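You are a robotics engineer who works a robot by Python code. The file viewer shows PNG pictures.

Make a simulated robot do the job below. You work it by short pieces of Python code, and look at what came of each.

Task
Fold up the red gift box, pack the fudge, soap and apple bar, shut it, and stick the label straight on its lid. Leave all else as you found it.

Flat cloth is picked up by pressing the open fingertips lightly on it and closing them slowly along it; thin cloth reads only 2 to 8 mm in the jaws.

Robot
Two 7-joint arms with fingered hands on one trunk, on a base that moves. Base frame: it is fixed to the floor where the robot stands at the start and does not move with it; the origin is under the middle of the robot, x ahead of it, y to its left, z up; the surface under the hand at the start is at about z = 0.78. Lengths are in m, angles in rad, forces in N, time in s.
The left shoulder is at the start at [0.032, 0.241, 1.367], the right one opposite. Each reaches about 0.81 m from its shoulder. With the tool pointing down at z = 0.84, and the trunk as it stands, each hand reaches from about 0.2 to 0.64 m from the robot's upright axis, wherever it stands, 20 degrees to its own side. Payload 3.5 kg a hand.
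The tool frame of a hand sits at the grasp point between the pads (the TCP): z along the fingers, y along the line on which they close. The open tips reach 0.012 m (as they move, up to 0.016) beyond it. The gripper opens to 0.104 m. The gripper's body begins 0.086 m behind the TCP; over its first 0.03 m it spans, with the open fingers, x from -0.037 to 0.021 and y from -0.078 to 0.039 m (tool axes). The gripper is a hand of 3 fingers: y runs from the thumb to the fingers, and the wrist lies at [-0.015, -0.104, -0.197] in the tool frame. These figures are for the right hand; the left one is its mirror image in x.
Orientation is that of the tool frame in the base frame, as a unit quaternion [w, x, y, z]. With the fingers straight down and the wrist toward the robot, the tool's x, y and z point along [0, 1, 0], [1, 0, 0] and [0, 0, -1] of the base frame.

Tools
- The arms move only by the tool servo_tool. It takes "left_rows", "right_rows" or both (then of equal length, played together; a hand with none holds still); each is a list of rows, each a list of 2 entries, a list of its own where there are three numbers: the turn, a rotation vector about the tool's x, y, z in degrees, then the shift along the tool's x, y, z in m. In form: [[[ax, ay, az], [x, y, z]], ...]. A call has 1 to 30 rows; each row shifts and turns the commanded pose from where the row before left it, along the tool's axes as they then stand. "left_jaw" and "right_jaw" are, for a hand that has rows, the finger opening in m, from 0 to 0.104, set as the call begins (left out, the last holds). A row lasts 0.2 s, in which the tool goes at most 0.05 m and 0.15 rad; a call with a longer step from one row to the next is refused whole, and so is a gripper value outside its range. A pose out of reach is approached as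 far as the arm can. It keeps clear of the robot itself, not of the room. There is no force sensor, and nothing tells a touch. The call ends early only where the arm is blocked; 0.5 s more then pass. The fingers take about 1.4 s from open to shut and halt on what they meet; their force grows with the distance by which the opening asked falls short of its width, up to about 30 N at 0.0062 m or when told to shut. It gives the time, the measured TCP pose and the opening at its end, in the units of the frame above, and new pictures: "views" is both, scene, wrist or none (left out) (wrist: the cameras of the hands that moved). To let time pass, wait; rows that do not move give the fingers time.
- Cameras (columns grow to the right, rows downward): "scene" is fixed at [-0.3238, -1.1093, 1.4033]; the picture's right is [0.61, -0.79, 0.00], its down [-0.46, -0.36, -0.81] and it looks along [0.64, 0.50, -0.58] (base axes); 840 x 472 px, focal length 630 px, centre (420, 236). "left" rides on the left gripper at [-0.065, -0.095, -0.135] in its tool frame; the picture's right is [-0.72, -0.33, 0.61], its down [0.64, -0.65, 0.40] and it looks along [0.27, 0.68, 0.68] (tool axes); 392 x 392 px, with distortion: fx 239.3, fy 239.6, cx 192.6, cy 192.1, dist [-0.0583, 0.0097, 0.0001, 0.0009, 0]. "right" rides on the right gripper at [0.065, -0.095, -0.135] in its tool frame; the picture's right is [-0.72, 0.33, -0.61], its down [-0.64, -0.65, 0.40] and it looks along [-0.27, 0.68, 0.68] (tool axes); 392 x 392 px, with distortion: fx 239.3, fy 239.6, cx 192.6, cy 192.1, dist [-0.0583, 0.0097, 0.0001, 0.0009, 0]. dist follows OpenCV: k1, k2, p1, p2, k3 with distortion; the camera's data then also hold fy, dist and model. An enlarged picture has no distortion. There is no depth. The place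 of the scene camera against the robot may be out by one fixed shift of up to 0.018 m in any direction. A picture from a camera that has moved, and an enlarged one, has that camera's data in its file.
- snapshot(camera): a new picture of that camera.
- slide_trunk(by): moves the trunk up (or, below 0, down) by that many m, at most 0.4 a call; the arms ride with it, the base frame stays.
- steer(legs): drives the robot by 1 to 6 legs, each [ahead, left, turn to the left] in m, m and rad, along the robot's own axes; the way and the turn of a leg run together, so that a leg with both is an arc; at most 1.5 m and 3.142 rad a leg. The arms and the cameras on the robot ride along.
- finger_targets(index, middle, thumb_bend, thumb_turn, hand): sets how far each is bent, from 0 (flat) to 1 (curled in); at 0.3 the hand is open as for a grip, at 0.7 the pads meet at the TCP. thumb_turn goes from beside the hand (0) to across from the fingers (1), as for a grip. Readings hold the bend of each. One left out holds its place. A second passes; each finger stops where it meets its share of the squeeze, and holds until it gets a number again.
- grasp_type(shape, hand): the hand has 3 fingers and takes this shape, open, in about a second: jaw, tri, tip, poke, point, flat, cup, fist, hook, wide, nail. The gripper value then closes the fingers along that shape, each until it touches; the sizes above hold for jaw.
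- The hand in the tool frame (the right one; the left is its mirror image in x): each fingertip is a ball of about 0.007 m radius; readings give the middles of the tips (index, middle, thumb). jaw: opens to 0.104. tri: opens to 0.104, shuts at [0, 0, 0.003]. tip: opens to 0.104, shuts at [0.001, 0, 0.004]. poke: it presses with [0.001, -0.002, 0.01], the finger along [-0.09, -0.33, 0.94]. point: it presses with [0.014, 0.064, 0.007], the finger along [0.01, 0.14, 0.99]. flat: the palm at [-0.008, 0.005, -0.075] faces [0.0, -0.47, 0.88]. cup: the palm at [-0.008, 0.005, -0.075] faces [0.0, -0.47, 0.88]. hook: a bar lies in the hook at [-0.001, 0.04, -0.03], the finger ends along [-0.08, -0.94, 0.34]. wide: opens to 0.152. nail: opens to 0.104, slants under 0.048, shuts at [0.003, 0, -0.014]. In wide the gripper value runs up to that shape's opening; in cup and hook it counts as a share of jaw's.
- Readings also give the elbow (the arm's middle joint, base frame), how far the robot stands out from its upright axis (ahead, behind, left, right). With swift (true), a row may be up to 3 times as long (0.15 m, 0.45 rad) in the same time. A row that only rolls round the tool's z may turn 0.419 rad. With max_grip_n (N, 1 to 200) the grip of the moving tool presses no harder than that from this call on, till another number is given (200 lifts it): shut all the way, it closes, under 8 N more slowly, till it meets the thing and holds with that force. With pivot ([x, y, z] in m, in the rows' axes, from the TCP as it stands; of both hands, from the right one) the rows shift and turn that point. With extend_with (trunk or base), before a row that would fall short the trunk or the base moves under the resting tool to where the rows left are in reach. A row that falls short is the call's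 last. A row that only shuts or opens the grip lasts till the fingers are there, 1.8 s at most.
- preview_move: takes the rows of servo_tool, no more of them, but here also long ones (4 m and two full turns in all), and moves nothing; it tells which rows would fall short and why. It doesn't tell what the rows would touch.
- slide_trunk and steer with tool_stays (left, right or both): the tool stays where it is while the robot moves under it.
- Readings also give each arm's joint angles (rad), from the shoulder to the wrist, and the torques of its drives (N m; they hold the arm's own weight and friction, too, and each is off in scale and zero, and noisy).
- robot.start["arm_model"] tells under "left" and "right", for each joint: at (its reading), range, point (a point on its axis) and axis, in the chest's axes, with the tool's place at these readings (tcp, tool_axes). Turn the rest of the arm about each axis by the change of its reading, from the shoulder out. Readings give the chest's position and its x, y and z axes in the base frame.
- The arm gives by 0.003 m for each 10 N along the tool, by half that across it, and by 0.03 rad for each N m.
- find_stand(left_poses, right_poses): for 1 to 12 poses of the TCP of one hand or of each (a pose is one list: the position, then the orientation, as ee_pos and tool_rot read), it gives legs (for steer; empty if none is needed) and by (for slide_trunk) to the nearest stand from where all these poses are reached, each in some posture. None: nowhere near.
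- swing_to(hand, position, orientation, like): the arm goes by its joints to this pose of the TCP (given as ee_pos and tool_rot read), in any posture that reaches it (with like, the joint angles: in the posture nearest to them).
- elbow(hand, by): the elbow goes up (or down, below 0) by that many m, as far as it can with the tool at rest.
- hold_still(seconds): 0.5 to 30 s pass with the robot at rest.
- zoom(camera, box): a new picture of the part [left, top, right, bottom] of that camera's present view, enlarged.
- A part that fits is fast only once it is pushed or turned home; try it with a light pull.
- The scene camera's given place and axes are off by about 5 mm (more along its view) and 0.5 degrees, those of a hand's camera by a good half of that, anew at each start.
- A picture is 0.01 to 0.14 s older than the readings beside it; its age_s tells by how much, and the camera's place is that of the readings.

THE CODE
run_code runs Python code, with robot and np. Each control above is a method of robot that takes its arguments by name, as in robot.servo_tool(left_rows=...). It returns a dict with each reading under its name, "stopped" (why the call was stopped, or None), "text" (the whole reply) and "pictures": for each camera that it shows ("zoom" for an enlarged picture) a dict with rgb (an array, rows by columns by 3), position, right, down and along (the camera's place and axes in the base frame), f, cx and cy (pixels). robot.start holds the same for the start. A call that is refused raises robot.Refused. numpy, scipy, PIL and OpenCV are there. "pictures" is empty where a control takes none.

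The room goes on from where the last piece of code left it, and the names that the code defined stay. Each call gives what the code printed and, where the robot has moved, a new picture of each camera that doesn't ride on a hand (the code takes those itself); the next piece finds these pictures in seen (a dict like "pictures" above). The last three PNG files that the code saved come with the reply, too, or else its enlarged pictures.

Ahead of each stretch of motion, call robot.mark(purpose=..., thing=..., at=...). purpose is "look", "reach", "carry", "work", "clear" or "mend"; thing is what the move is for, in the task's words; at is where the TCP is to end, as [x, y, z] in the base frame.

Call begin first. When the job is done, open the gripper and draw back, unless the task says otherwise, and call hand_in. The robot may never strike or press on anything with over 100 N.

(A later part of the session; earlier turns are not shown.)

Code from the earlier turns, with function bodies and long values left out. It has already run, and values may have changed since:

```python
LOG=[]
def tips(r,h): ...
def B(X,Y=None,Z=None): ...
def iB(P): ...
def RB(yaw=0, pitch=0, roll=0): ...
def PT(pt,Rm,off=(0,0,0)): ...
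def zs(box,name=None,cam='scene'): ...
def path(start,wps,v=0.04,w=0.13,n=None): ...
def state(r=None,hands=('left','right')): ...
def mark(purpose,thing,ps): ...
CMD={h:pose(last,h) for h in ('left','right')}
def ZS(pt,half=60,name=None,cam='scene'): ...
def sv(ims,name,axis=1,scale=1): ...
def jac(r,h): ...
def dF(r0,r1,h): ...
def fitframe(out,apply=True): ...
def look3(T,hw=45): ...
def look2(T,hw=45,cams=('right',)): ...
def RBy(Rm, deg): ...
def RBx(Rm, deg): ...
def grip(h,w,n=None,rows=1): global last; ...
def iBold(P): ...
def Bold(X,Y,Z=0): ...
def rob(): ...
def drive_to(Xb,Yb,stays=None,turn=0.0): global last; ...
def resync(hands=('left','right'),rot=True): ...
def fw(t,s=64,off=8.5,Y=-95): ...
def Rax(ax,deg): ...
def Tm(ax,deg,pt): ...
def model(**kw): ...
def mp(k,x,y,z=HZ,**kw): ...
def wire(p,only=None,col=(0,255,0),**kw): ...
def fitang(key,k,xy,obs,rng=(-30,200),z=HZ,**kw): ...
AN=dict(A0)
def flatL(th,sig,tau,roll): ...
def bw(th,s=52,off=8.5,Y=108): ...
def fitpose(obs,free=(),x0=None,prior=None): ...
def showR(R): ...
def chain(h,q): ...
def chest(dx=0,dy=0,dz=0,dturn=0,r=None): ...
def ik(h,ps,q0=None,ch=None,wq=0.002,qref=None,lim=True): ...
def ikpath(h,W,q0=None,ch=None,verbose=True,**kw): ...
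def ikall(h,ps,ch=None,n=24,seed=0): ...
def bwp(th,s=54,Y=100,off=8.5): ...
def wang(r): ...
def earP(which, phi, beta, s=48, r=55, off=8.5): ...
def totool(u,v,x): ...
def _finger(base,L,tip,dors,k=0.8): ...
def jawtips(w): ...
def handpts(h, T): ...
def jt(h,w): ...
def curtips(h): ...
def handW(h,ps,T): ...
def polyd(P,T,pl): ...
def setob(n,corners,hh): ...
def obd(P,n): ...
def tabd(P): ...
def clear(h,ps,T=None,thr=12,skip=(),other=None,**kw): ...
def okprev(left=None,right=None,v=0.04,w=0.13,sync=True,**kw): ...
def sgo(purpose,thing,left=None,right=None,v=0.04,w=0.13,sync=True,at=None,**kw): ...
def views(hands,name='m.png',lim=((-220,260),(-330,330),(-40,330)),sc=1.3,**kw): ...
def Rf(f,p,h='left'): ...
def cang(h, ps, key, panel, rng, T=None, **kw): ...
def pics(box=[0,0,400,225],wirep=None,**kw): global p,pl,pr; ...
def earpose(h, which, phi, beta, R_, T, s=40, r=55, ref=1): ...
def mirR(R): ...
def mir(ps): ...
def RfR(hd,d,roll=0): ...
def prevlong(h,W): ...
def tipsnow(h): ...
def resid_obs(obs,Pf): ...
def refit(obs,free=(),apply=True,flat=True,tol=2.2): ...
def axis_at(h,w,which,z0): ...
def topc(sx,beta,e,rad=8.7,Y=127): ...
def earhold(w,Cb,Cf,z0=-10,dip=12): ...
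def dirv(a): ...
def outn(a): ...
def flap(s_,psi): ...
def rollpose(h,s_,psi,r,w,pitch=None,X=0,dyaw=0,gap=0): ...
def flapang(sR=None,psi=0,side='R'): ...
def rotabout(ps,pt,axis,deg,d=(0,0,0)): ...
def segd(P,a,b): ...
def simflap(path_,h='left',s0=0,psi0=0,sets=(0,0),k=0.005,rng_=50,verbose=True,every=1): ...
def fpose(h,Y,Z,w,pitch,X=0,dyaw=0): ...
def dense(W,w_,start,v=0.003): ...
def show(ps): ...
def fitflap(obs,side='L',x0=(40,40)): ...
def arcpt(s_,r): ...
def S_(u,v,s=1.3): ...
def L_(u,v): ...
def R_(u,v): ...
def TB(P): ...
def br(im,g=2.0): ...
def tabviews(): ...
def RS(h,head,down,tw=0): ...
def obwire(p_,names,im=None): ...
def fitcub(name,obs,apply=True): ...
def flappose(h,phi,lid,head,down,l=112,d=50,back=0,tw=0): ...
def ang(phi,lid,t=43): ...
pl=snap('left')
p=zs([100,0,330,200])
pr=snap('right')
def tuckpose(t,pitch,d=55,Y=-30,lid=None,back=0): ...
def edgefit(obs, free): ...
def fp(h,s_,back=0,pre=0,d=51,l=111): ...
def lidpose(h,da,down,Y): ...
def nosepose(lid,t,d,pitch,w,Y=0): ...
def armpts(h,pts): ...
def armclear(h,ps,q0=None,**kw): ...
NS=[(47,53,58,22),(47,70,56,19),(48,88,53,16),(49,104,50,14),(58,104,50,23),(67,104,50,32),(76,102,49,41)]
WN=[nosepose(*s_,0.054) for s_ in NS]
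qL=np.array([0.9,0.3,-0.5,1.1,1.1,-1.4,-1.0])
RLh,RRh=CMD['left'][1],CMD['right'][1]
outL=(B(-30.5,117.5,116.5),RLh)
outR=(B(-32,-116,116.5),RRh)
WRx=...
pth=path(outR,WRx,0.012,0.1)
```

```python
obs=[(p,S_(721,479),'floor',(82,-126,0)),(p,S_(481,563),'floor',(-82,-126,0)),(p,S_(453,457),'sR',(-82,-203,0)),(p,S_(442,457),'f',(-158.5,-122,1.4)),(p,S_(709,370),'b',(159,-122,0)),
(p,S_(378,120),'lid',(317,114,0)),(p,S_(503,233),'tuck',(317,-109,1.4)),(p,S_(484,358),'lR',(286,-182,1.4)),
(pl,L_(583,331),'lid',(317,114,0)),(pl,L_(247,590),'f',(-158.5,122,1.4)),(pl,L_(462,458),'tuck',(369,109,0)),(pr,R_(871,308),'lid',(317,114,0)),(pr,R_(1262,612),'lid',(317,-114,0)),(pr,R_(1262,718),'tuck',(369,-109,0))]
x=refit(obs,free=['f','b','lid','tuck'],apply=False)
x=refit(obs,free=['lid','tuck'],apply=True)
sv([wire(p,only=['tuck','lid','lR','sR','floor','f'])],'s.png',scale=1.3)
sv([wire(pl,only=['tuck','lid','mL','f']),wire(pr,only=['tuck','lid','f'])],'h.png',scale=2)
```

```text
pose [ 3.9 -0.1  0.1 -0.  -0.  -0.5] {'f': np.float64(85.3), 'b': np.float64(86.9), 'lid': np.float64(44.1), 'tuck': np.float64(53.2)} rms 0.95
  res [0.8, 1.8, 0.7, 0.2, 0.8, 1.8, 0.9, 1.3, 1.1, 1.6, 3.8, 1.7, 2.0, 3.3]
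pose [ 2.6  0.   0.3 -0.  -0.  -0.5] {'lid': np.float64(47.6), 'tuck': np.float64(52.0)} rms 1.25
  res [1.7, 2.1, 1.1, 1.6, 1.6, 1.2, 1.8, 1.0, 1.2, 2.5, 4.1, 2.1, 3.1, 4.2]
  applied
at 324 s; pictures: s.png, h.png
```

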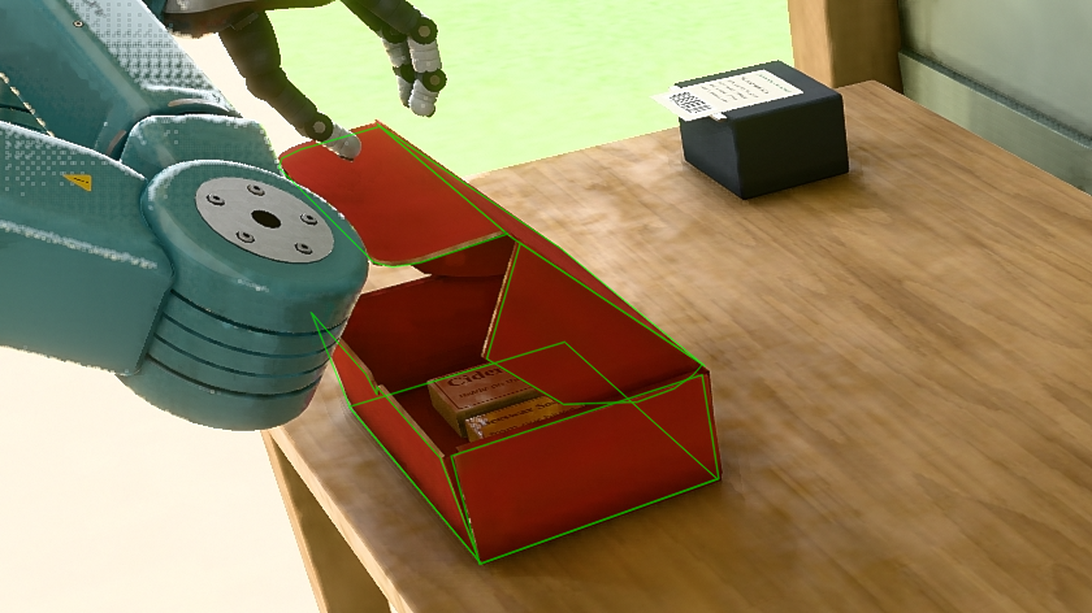

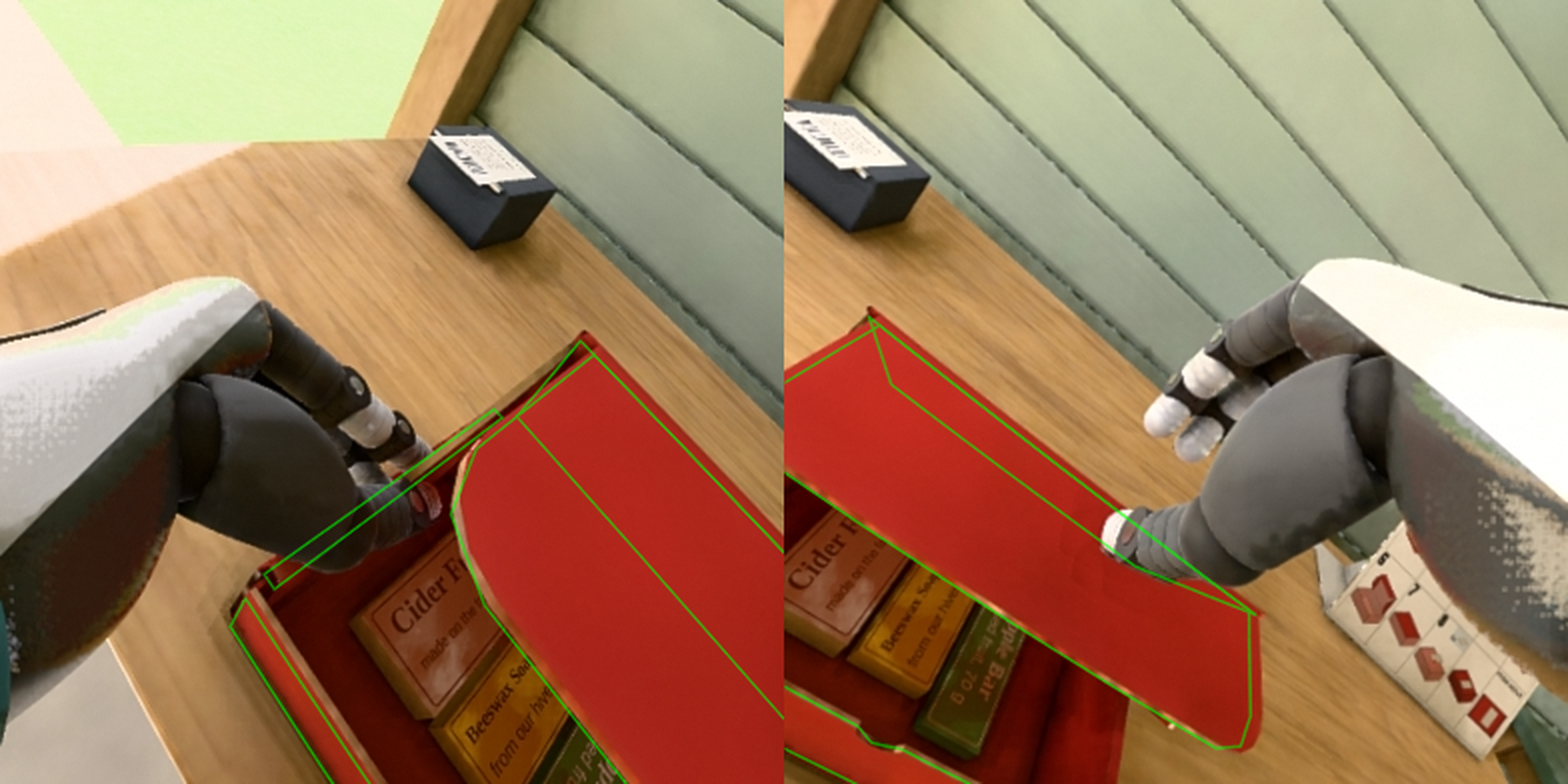

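```python
AN['f']=86
cL=iB(CMD['left'][0])
WLx=[(B(cL[0]-26,cL[1]+11,119),RLh),(B(cL[0]-28,195,135),RB(68,-18,-48))]
NS=[(47.5,56,58,22),(47.5,70,56,19),(48,88,53,16),(49,105,50,14),(58,106,50,23),(66,106,50,31)]
WN=[nosepose(*s_,0.054,Y=0) for s_ in NS]
for s_,ps in zip(NS,WN): print(clear('left',WLx[-1],jt('left',0.034),thr=45,other=(ps,jt('right',0.054)),lid=s_[0],tuck=s_[1]))
mark('clear','red gift box: left lid flap',WLx[-1])
last=robot.servo_tool(left_rows=[[[0,0,0],[0,0,0]]],right_rows=[[[0,0,0],[0,0,0]]],left_jaw=0.034,right_jaw=0.054,max_grip_n=200); LOG.append(last)
sgo('reach','red gift box: tuck',left=WLx,right=[nosepose(47.5,44,58,22,0.054),WN[0]],v=0.018,w=0.12,at=WN[0]); r0=last
pics([100,20,330,240],wirep=['tuck','lid','lR','sR','floor','f'],tuck=56)
sv([wire(pl,only=['tuck','lid','mL','f'],tuck=56),wire(pr,only=['tuck','lid','f'],tuck=56)],'h.png',scale=2)
```

```text
{}
{}
{}
{}
{}
{}
6 rows: every row is in reach
t 327.0 stopped None
  left tcp [-64.1 196.1 134.2] err [-1.9  1.1 -0.8] rot err [-0.  -0.1  0.1] w 0.0351 elbow [-397.  447.  204.]
    tips box [[-45.0, 211.0, 131.3], [-55.2, 216.3, 118.3], [-76.9, 174.6, 137.6]] tool [[-5.9, 23.3, 3.9], [11.4, 24.4, 3.8], [0.0, -25.1, 2.8]]
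    q [0.326, 0.733, -0.733, 2.36, -0.045, -1.419, 2.293] tau [5.64, 3.46, 3.29, 3.72, -0.7, 0.37, 0.07]
  right tcp [-42.2   0.5 215.7] err [0.7 0.5 1.2] rot err [-0.2 -0.  -0.1] w 0.0549 elbow [-200. -277.  262.]
    tips box [[-9.2, 7.8, 225.4], [-8.3, -10.4, 225.9], [-73.5, 0.6, 199.8]] tool [[7.2, 34.2, 3.5], [-11.0, 35.2, 3.4], [0.1, -35.0, 2.9]]
    q [1.054, 0.288, -1.251, 2.176, -0.012, -1.897, 1.276] tau [8.09, -1.44, 3.01, 2.78, -0.03, 0.09, 0.16]
at 327 s; pictures: scene, s.png, h.png
```

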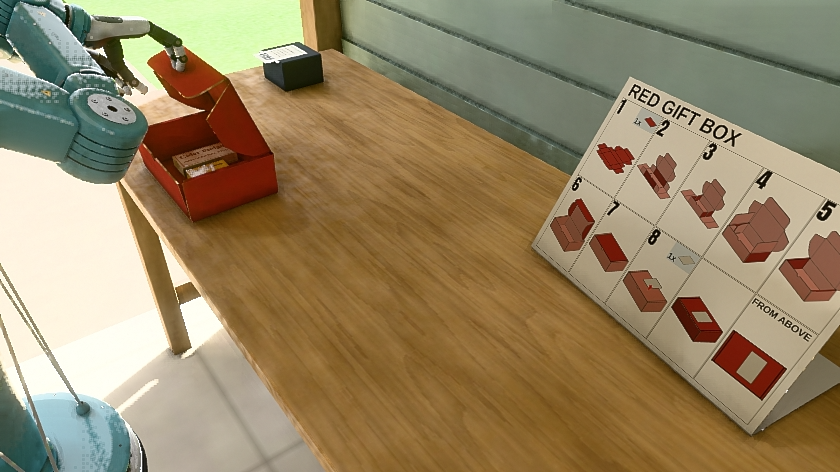

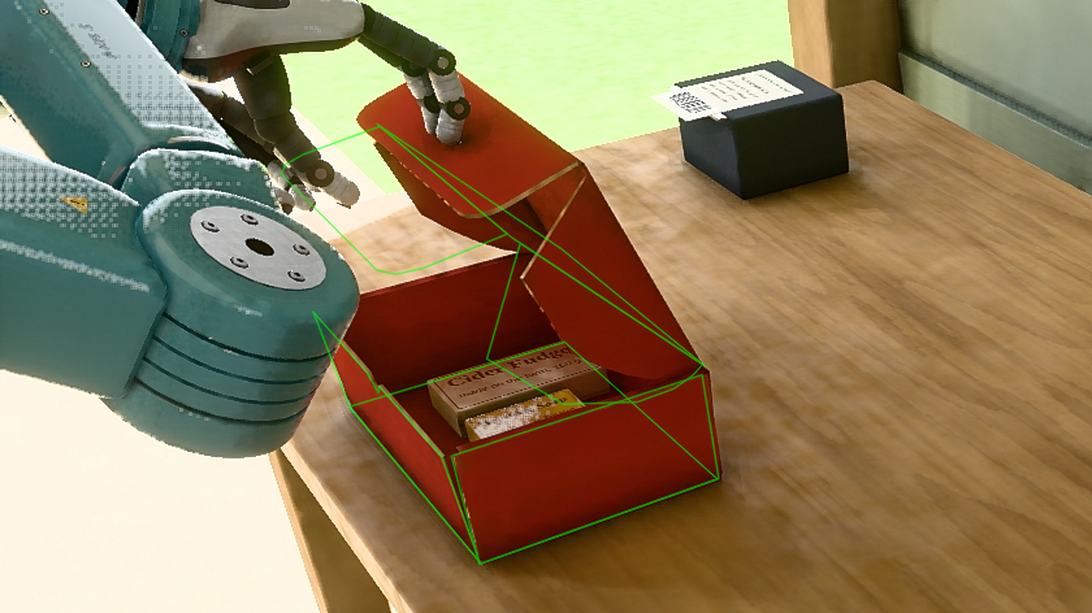

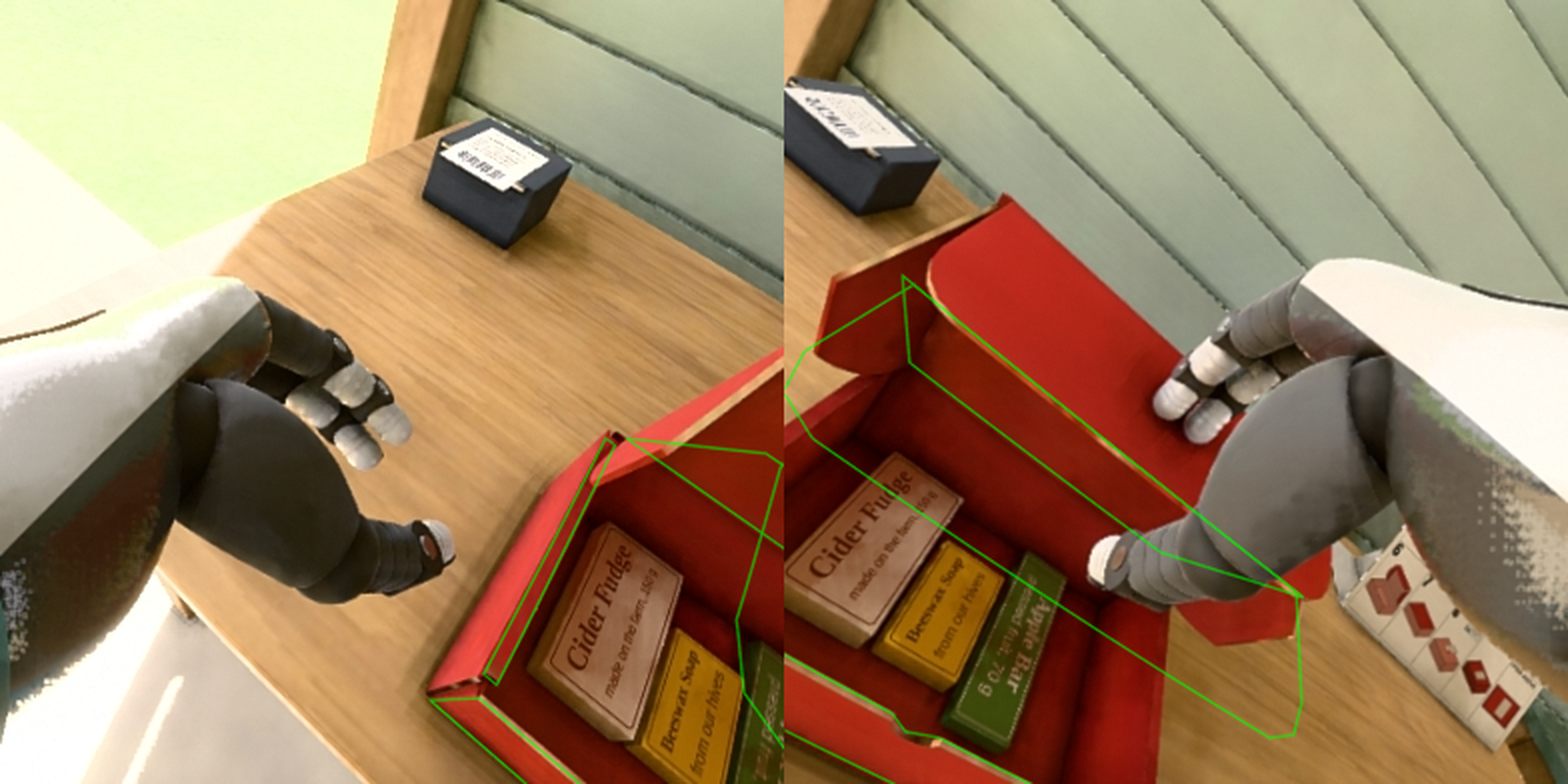

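```python
AN.update(lid=22,tuck=80,lL=62,lR=62)
obs=[(p,S_(721,479),'floor',(82,-126,0)),(p,S_(481,563),'floor',(-82,-126,0)),(p,S_(453,457),'sR',(-82,-203,0)),(p,S_(442,457),'f',(-158.5,-122,1.4)),(p,S_(709,370),'b',(159,-122,0)),
(p,S_(578,163),'tuck',(317,-109,1.4)),(p,S_(585,176),'lR',(310,-114,1.4)),(p,S_(524,278),'lR',(286,-182,1.4)),(p,S_(565,344),'lR',(227,-182,1.4)),(p,S_(374,141),'lL',(286,182,1.4)),(p,S_(420,213),'lL',(227,182,1.4)),(p,S_(478,216),'tuck',(369,-109,1.4)),
(pl,L_(433,693),'f',(-158.5,122,1.4)),(pl,L_(620,436),'b',(159,122,1.4)),(pr,R_(1004,195),'lid',(317,114,0)),(pr,R_(833,278),'lL',(286,182,1.4)),(pr,R_(816,347),'lL',(227,182,1.4)),(pr,R_(1293,637),'lR',(286,-182,1.4)),(pr,R_(1215,644),'lR',(227,-182,1.4))]
x=refit(obs,free=['f','b','lid','tuck','lL','lR'],apply=True)
sv([wire(p,only=['tuck','lid','lR','lL','sR','floor','f'])],'s.png',scale=1.3)
sv([wire(pl,only=['lL','mL','f']),wire(pr,only=['tuck','lid','f','lL','lR'])],'h.png',scale=2)
state()
```

```text
pose [ 4.2  2.1 -0.   0.  -0.  -0.9] {'f': np.float64(79.5), 'b': np.float64(89.5), 'lid': np.float64(19.9), 'tuck': np.float64(87.7), 'lL': np.float64(74.2), 'lR': np.float64(75.1)} rms 2.66
  res [0.3, 0.1, 2.1, 7.4, 3.6, 3.0, 1.9, 2.7, 7.2, 1.7, 0.9, 10.9, 13.4, 5.4, 2.3, 1.6, 1.8, 1.1, 1.1]
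t 327.0 stopped None
  left tcp [-64.1 196.1 134.2] err [-1.9  1.1 -0.8] rot err [-0.  -0.1  0.1] w 0.0351 elbow [-397.  447.  204.]
    tips box [[-45.0, 211.0, 131.3], [-55.2, 216.3, 118.3], [-76.9, 174.6, 137.6]] tool [[-5.9, 23.3, 3.9], [11.4, 24.4, 3.8], [0.0, -25.1, 2.8]]
    q [0.326, 0.733, -0.733, 2.36, -0.045, -1.419, 2.293] tau [5.64, 3.46, 3.29, 3.72, -0.7, 0.37, 0.07]
  right tcp [-42.2   0.5 215.7] err [0.7 0.5 1.2] rot err [-0.2 -0.  -0.1] w 0.0549 elbow [-200. -277.  262.]
    tips box [[-9.2, 7.8, 225.4], [-8.3, -10.4, 225.9], [-73.5, 0.6, 199.8]] tool [[7.2, 34.2, 3.5], [-11.0, 35.2, 3.4], [0.1, -35.0, 2.9]]
    q [1.054, 0.288, -1.251, 2.176, -0.012, -1.897, 1.276] tau [8.09, -1.44, 3.01, 2.78, -0.03, 0.09, 0.16]
at 327 s; pictures: s.png, h.png
```

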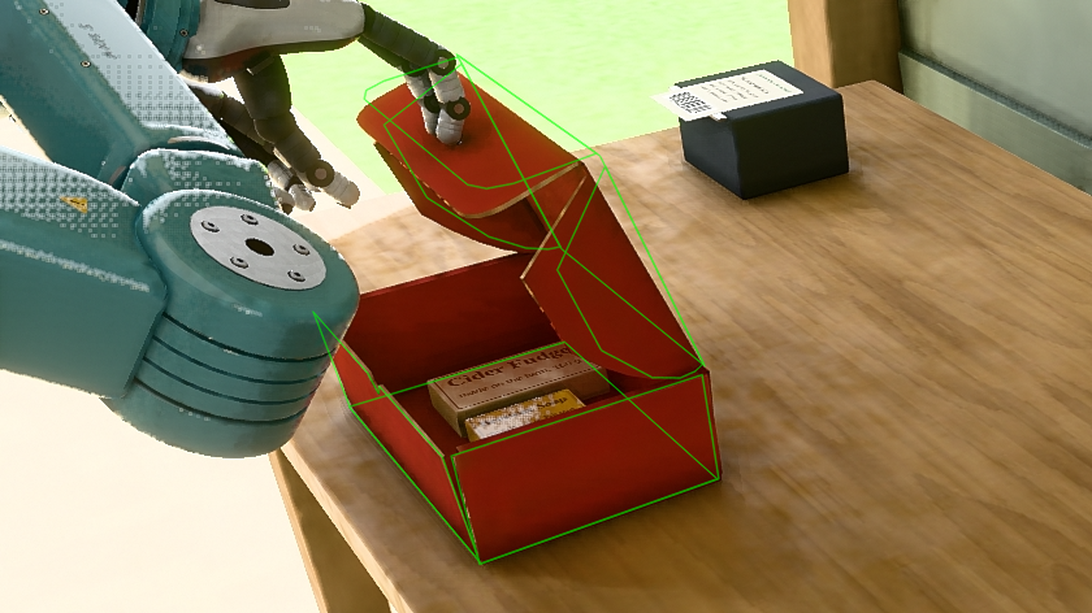

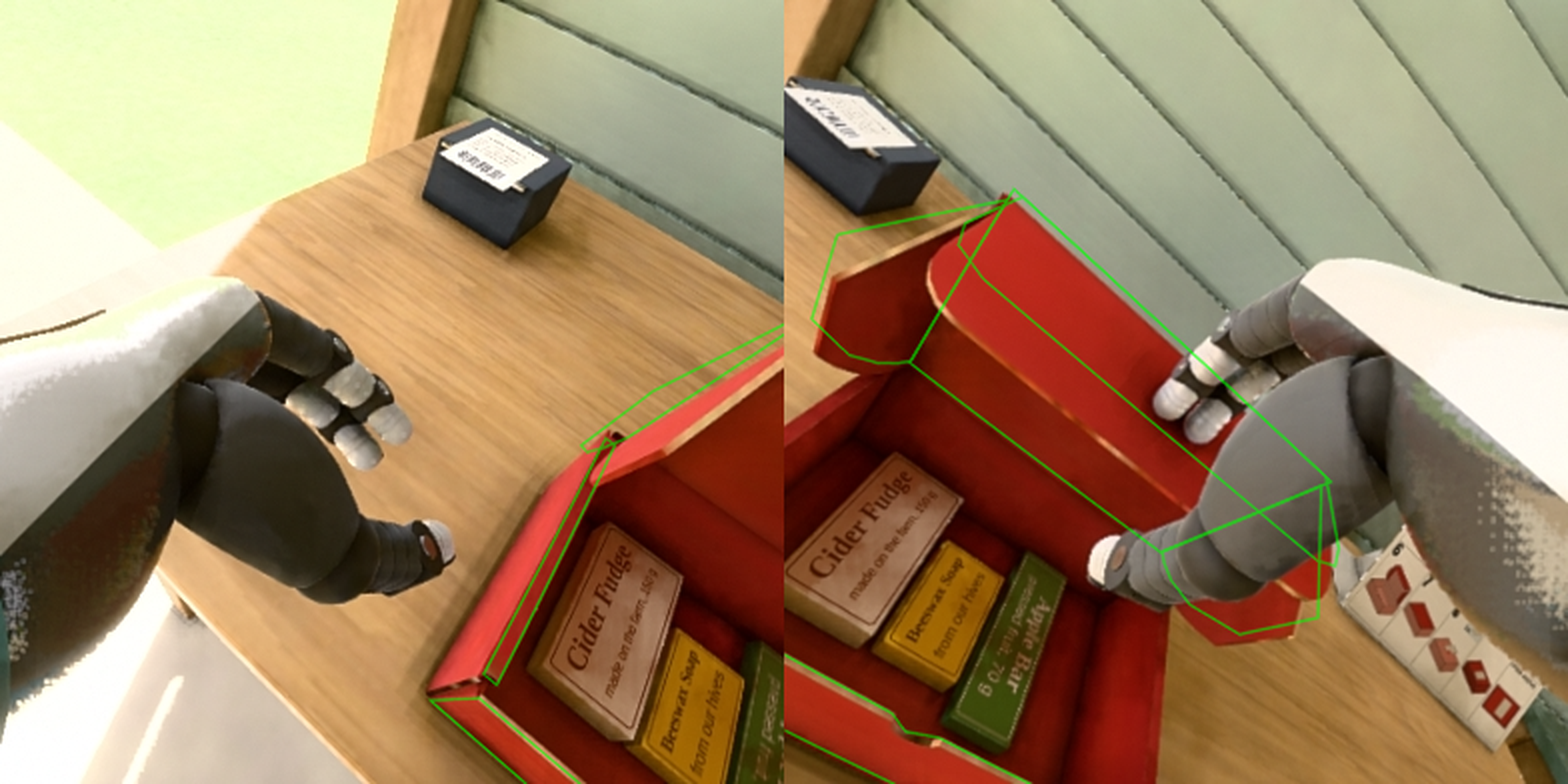

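```python
o2=[o for i,o in enumerate(obs) if i in (5,6,7,8,9,10,14,15,16,17,18)]
a=edgefit(o2,['lid','lL','lR']); a2=edgefit(o2,['b','lid','lL','lR']); AN.update(a)
za=ZS((70,118,85),35,cam='left'); zb=ZS((70,118,85),45,cam='right'); zc=ZS((65,-118,85),55); zd=ZS((60,118,90),55)
sv([br(za['rgb'],1.3),br(zb['rgb'],1.8)],'h.png',scale=2); sv([br(zc['rgb'],1.8)],'s.png',scale=1.2); sv([br(zd['rgb'],1.8)],'z.png',scale=1.2)
for k in ('lL','lR'):
    sg=1 if k=='lL' else -1
    print(k,[mp(k,x_,sg*y_,0).round(1).tolist() for x_,y_ in [(161,114),(162,123),(168,137),(185,157),(227,182)]])
```

```text
{'lid': 25.9, 'lL': 71.6, 'lR': 78.0} rms 2.07
{'b': 87.4, 'lid': 21.2, 'lL': 73.1, 'lR': 77.7} rms 1.49
lL [[88.9, 115.3, 81.0], [80.5, 118.2, 79.0], [66.0, 122.6, 80.1], [42.4, 128.9, 89.6], [5.7, 136.8, 121.0]]
lR [[88.7, -115.4, 81.0], [80.1, -117.2, 78.9], [65.2, -120.2, 79.9], [41.0, -124.3, 89.2], [3.7, -129.5, 120.3]]
at 327 s; pictures: h.png, s.png, z.png
```

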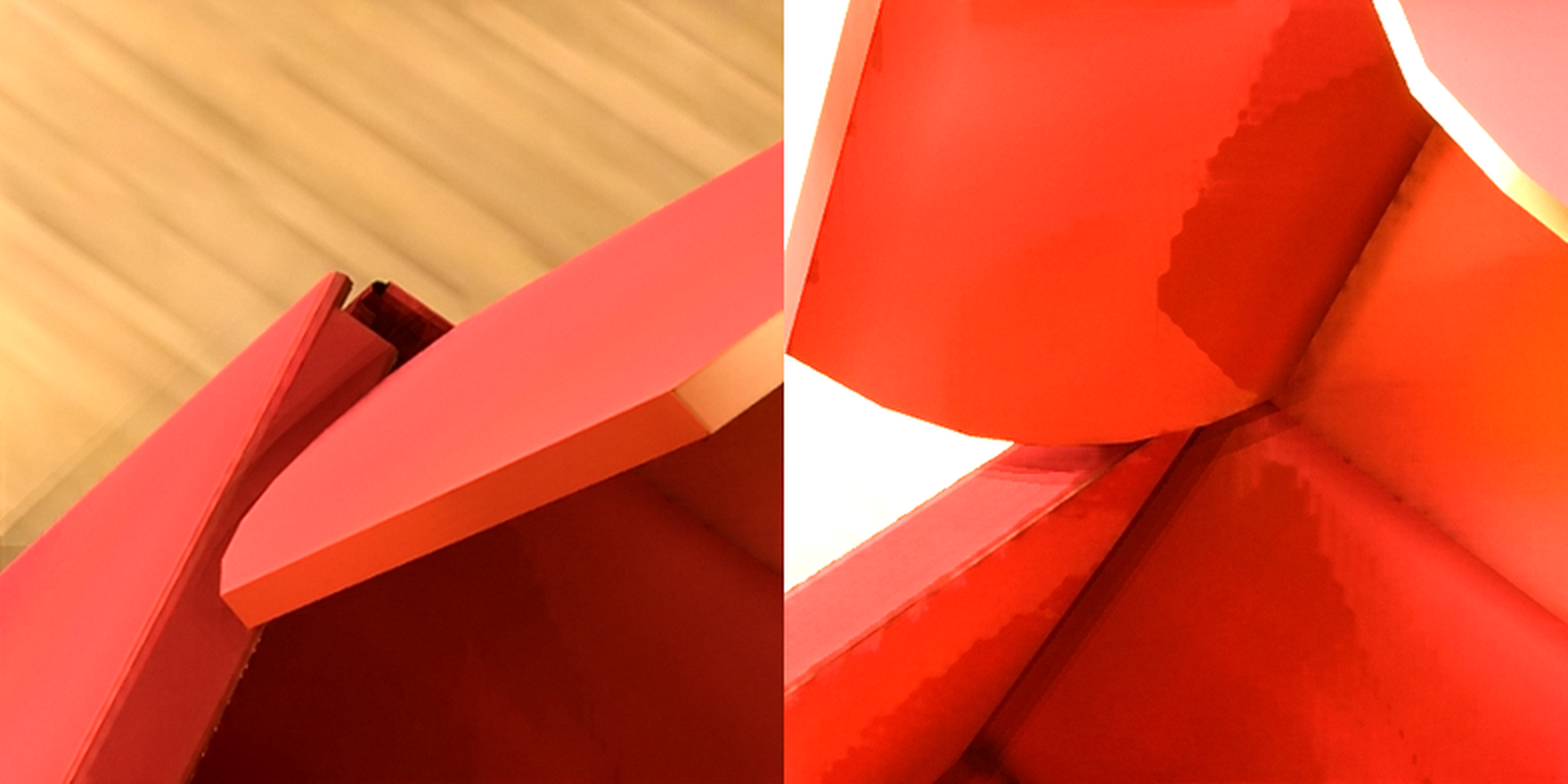

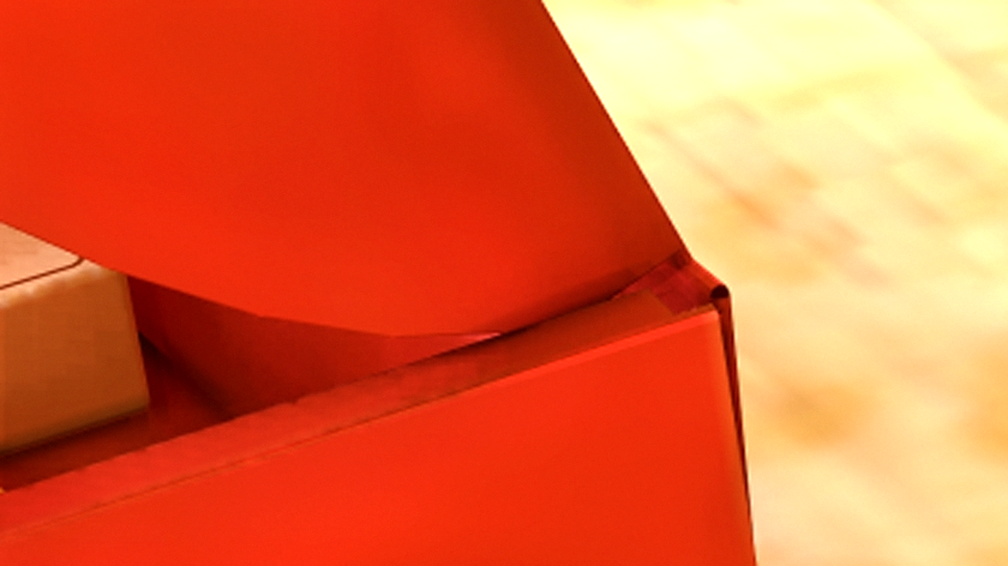

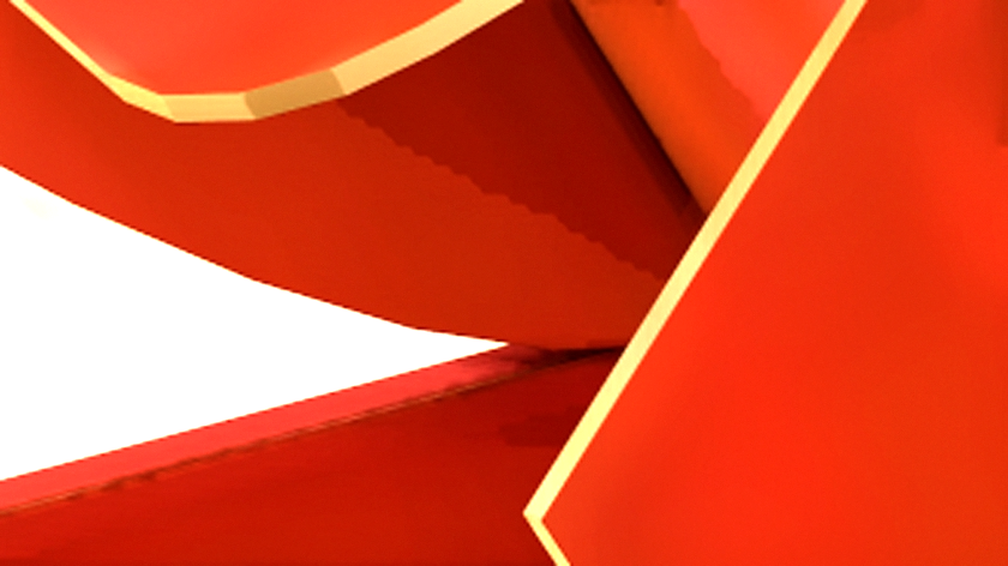

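```python
AN.update(lid=25.5,lL=73,lR=77,tuck=85,b=84.5)
Tt=np.linalg.inv(model(**AN)['tuck'][0]); print((np.c_[iB(tips(last,'right')),np.ones(3)]@Tt.T)[:,:3].round(1))
def fingpose(lid,t,d,pitch,w=0.054,Y=0):
    c=mp('tuck',317+d,Y,-8.0,lid=lid,tuck=t); T=jt('right',w)
    return PT(c,RB(0,pitch,0),(T[0]+T[1])/2)
print(iB(fingpose(25.5,85,47,22)[0]))
Rh=[fingpose(25.5,68,46,20,Y=-45)]+[fingpose(l_,68,46,p_,Y=-45) for l_,p_ in ((36,22),(48,26))]
for ps,l_ in zip(Rh,(25.5,36,48)): print(iB(ps[0]).round(),clear('right',ps,jt('right',0.054),thr=15,lid=l_,tuck=68))
def fq(phi,lid,head,down,tw,back=0,pre=0,d=43,l=106): return fp('left',(phi,lid,head,down,tw),back=back,pre=pre,d=d,l=l)
Lq=[(fq(73,25.5,18,32,-20,back=55),73,25.5,0,.034),(fq(73,25.5,18,32,-20),73,25.5,0,.034),(fq(93,26,6,32,-26,pre=3),93,26,0,.004),(fq(93,37,6,32,-26,pre=3),93,36,1,.004),(fq(91,50,6,30,-26,pre=2),91,48,2,.004)]
for ps,phi,l_,i,w_ in Lq: print(iB(ps[0]).round(),clear('left',ps,jt('left',w_),thr=35,other=(Rh[i],jt('right',0.054)),lid=l_,lL=phi,tuck=68))
_=ikpath('left',[q[0] for q in Lq]); _=ikpath('right',Rh)
```

```text
[[ 3.597e+02  7.800e+00 -7.800e+00]
 [ 3.587e+02 -1.040e+01 -8.100e+00]
 [ 4.284e+02  6.000e-01  3.000e-01]]
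[-46.32365259   2.5        215.16786048]
[-44. -43. 230.] {'tuck': 'm3 1'}
[-72. -42. 208.] {'tuck': 'm3 1'}
[-97. -42. 177.] {'tuck': 'm3 1'}
[-25. 160. 194.] {'lL': 't3 22'}
[ 11. 129. 166.] {'lid': 'i3 32', 'tuck': 't1 24', 'lL': 'm3 12'}
[  9. 111. 165.] {'lid': 'i3 26', 'tuck': 't1 17', 'lL': 'i3 -5'}
[ -6. 111. 149.] {'lid': 'i3 28', 'tuck': 't1 8', 'lL': 'i3 -5'}
[-19. 113. 126.] {'lid': 'i3 31', 'tuck': 't1 3', 'efL': 'm3 32', 'lL': 'i3 -3', 'sL': 'm3 26', 'mL': 'm3 24', 'iL': 'm3 26'}
 q [ 0.45  0.57 -0.75  2.33 -0.15 -1.47  2.31] e 0.0 elbow [-359.  407.  187.] wrist [-220.  191.  298.]
 q [ 0.51  0.45 -0.82  2.12 -0.21 -1.38  2.32] e 0.0 elbow [-339.  374.  178.] wrist [-184.  160.  271.]
 q [ 0.5   0.32 -0.84  2.08 -0.34 -1.49  2.4 ] e 0.0 elbow [-336.  337.  166.] wrist [-188.  124.  270.]
 q [ 0.45  0.34 -0.87  2.1  -0.38 -1.47  2.44] e 0.0 elbow [-351.  342.  161.] wrist [-203.  124.  254.]
 q [ 0.38  0.38 -0.9   2.08 -0.47 -1.39  2.52] e 0.0 elbow [-372.  351.  156.] wrist [-219.  127.  225.]
 q [ 1.05  0.42 -1.16  2.29  0.1  -1.9   1.24] e 0.0 elbow [-208. -314.  269.] wrist [-210.  -58.  380.]
 q [ 0.99  0.44 -1.26  2.36 -0.03 -1.92  1.29] e 0.0 elbow [-221. -319.  253.] wrist [-242.  -58.  352.]
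 q [ 0.91  0.46 -1.42  2.39 -0.26 -1.91  1.36] e 0.0 elbow [-240. -325.  235.] wrist [-277.  -58.  308.]
at 327 s; pictures: none, as the robot has not moved
```

```python
Rh=[fingpose(l_,t_,47,p_,Y=-28) for l_,t_,p_ in ((25.5,69,20),(36,67,22),(48,65,26))]
Lq=[(fq(73,25.5,18,32,-20,back=55),73,25.5,0,.034),(fq(73,25.5,18,32,-20),73,25.5,0,.034),(fq(93,26,6,31,-26,pre=3),93,26,0,.004),(fq(93,37,6,29,-26,pre=3),93,36,1,.004),(fq(91,50,6,27,-26,pre=2),91,48,2,.004)]
for ps,phi,l_,i,w_ in Lq: print(clear('left',ps,jt('left',w_),thr=35,other=(Rh[i],jt('right',0.054)),lid=l_,lL=phi,tuck=66))
sgo('mend','red gift box: left lid flap',left=[Lq[0][0],Lq[1][0]],right=[Rh[0]],v=0.018,w=0.1,sync=False)
print(dF(r0,last,'right'))
AN['tuck']=68
pics([100,20,330,240],wirep=['tuck','lid','lR','lL','sR','floor','f'])
sv([wire(pl,only=['lL','mL','f']),wire(pr,only=['tuck','lid','lL','lR'])],'h.png',scale=2)
```

```text
{'lL': 't3 22'}
{'lid': 'i3 32', 'tuck': 't1 26', 'lL': 'm3 12'}
{'lid': 'i3 26', 'tuck': 't1 20', 'lL': 'i3 -5'}
{'lid': 'i3 28', 'tuck': 't1 13', 'lL': 'i3 -5'}
{'lid': 'i3 31', 'tuck': 't1 7', 'efL': 'm3 32', 'lL': 'i3 -3', 'sL': 'm3 26', 'mL': 'm3 24', 'iL': 'm3 26'}
8 rows: every row is in reach
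t 329.0 stopped None
  left tcp [ 10.5 129.3 166.5] err [-0.8  0.7  0.2] rot err [-0.   0.3  0. ] w 0.0351 elbow [-338.  375.  180.]
    tips box [[29.3, 144.8, 165.3], [21.0, 148.6, 150.5], [-1.8, 107.5, 169.6]] tool [[-5.9, 23.3, 3.9], [11.4, 24.4, 3.8], [0.0, -25.1, 2.8]]
    q [0.513, 0.456, -0.822, 2.126, -0.208, -1.386, 2.327] tau [8.44, 1.23, 3.74, 4.08, -0.54, 0.43, -0.03]
  right tcp [-45.1 -26.  232. ] err [ 0.5 -0.5  2.4] rot err [-0.  -0.4 -0.1] w 0.0547 elbow [-203. -298.  267.]
    tips box [[-11.8, -18.8, 240.4], [-11.5, -36.9, 240.3], [-77.0, -26.0, 217.3]] tool [[7.2, 34.2, 3.5], [-10.9, 34.4, 3.8], [0.1, -35.0, 2.9]]
    q [1.061, 0.354, -1.173, 2.255, 0.079, -1.929, 1.236] tau [10.26, -1.09, 3.64, 2.59, -0.48, 0.16, 0.14]
[-1.4  0.5 -1.9]
at 329 s; pictures: scene, s.png, h.png
```

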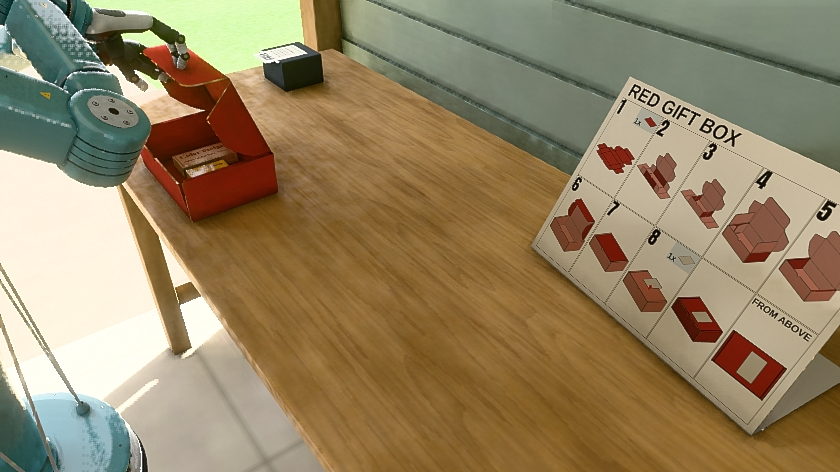

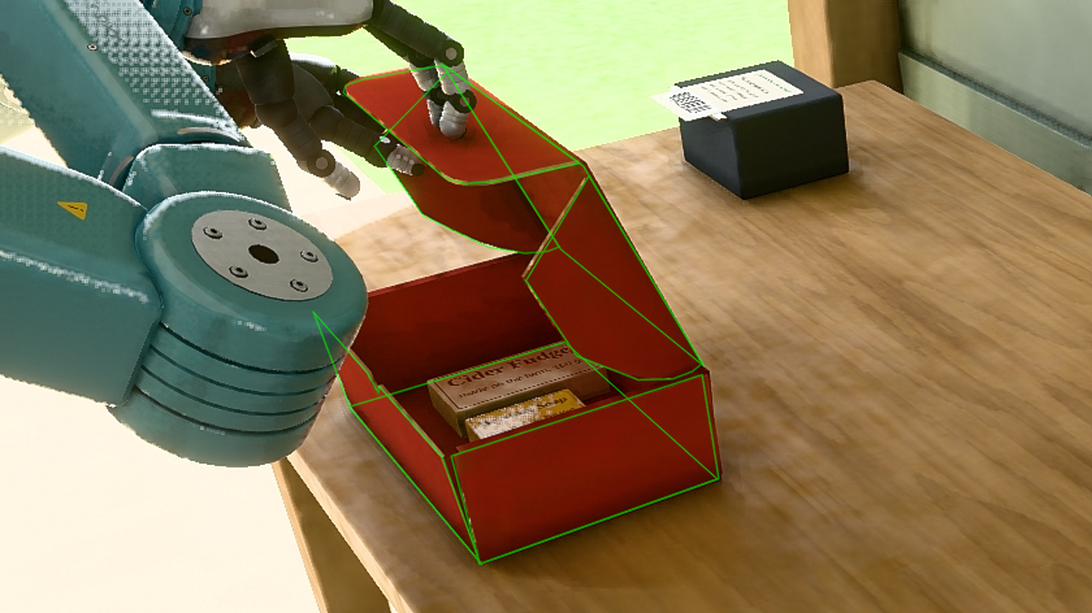

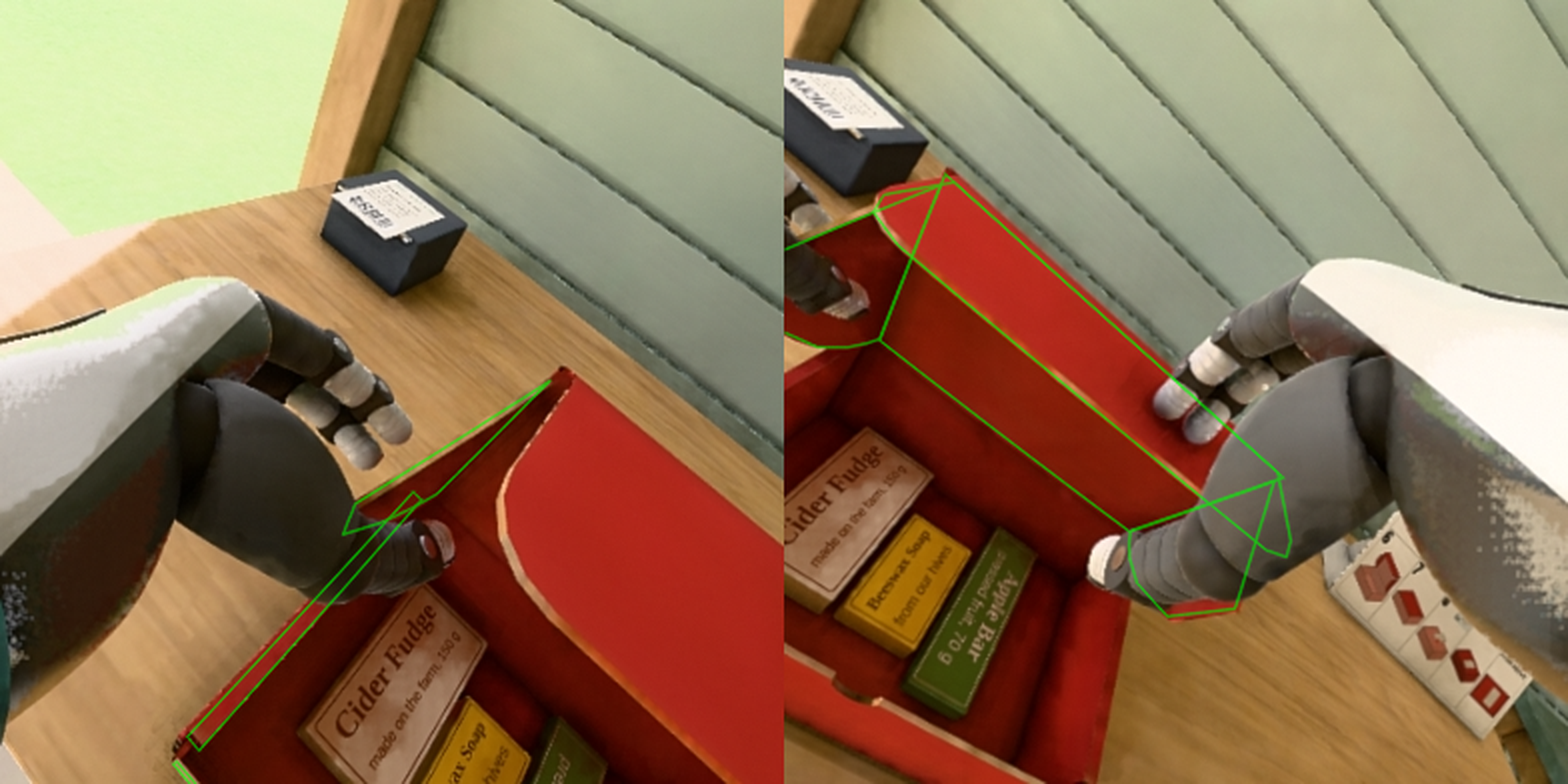

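```python
mark('mend','red gift box: lower the lid with its flaps inside',Lq[-1][0])
grip('left',0.0,12); state(hands=('left',)); r1=last
WLm=[fq(82,29,12,31,-21,pre=1),fq(89,36.5,8,29,-22,pre=2)]; WRm=[fingpose(28.5,68,47,20.5,Y=-28),Rh[1]]
sgo(None,None,left=WLm,right=WRm,v=0.006,w=0.06)
print(dF(r1,last,'left'),dF(r1,last,'right'))
a=dict(lid=35,lL=87,lR=87,tuck=67)
pics([100,20,330,240],wirep=['tuck','lid','lR','lL','sR','floor','f'],**a)
sv([wire(pl,only=['lL','mL','f'],**a),wire(pr,only=['tuck','lid','lL','lR'],**a)],'h.png',scale=2)
```

```text
grip left 0.0041 None t 330.9
t 330.9 stopped None
  left tcp [ 10.9 130.2 166.1] err [-0.4  1.6 -0.2] rot err [-0.3  0.3  0.2] w 0.0041 elbow [-338.  375.  180.]
    tips box [[18.9, 132.4, 168.8], [11.9, 135.6, 153.3], [6.9, 120.6, 165.7]] tool [[-5.9, 5.8, 2.6], [11.3, 7.2, 4.0], [0.7, -9.9, 3.0]]
    q [0.513, 0.456, -0.822, 2.128, -0.211, -1.389, 2.325] tau [8.27, 0.46, 2.65, 3.53, -0.3, 0.58, 0.05]
6 rows: every row is in reach
t 332.6 stopped None
  left tcp [ -4.  116.3 155.3] err [1.6 1.8 6. ] rot err [-0.9 -0.7  0.4] w 0.0027 elbow [-357.  339.  158.]
    tips box [[3.8, 119.1, 158.7], [-3.0, 121.5, 142.4], [-5.3, 106.8, 158.7]] tool [[-6.4, 5.4, 3.1], [11.3, 7.2, 4.0], [-3.0, -9.5, 2.0]]
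    q [0.435, 0.337, -0.887, 2.087, -0.494, -1.463, 2.457] tau [0.5, -0.12, -2.26, 0.25, 2.73, -0.32, -0.47]
  right tcp [-73.  -26.6 209.7] err [-0.5 -1.1  0.6] rot err [-0.  -0.3  0. ] w 0.0547 elbow [-213. -299.  253.]
    tips box [[-38.7, -20.4, 219.1], [-42.3, -38.1, 219.0], [-104.3, -26.6, 193.9]] tool [[6.3, 35.3, 4.1], [-11.4, 31.9, 2.9], [0.1, -35.0, 2.9]]
    q [1.014, 0.37, -1.281, 2.328, -0.04, -1.962, 1.299] tau [8.28, -0.87, 3.44, 2.79, -0.19, 0.14, 0.12]
[ 5.6  4.6 12.6] [0.3 0.5 0.5]
at 333 s; pictures: scene, s.png, h.png
```

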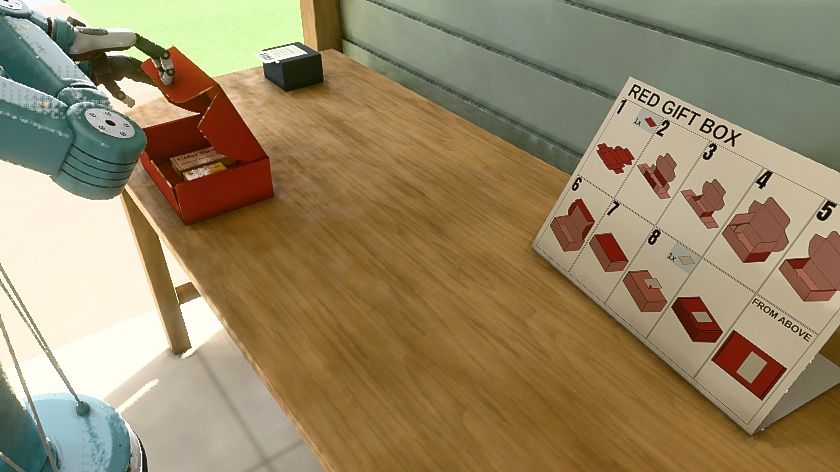

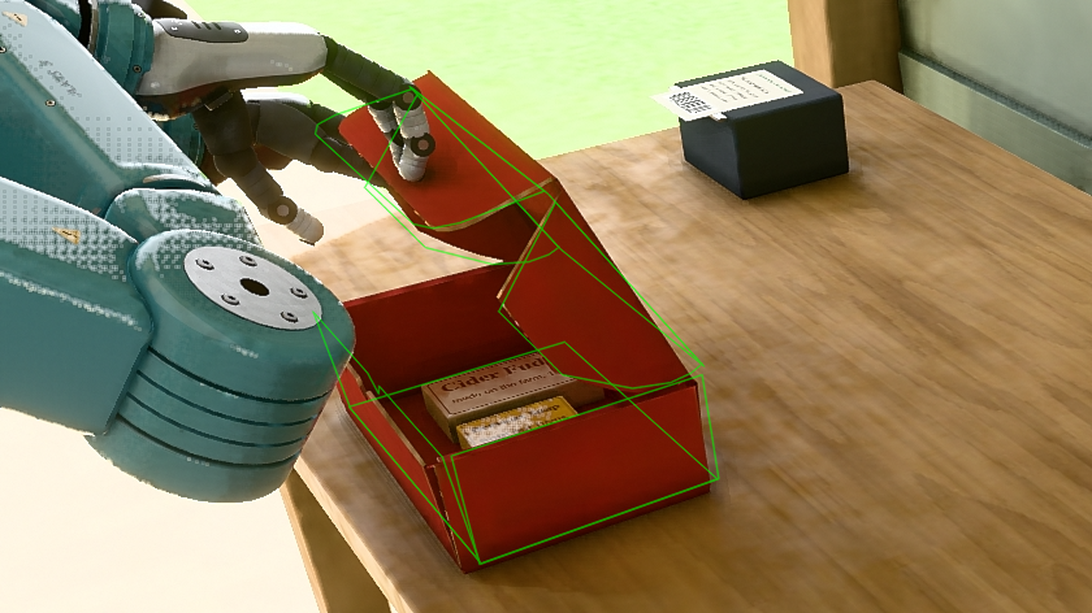

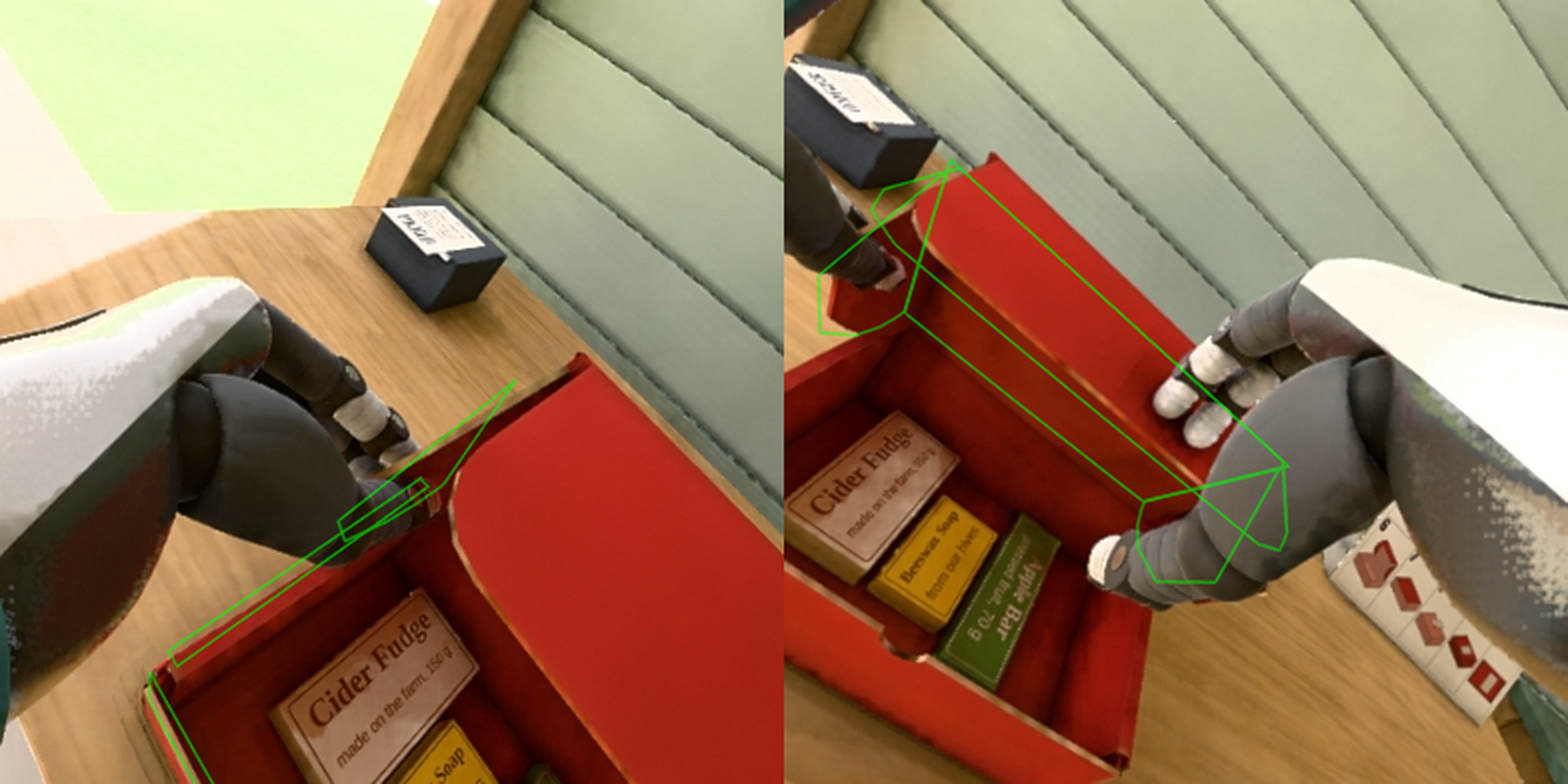

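```python
AN.update(lid=28,lL=80,lR=78,tuck=72)
za=ZS((55,110,85),45,cam='right'); zc=ZS((55,-122,85),55); zd=ZS((50,112,90),55)
zq=zs([125,35,290,235]); sv([zq['rgb']],'s.png',scale=1.3)
sv([br(zc['rgb'],1.8),br(zd['rgb'],1.8)],'z.png',scale=1.0); sv([br(za['rgb'],1.8),pl['rgb']],'h.png',scale=2)
```

```text
at 333 s; pictures: s.png, z.png, h.png
```

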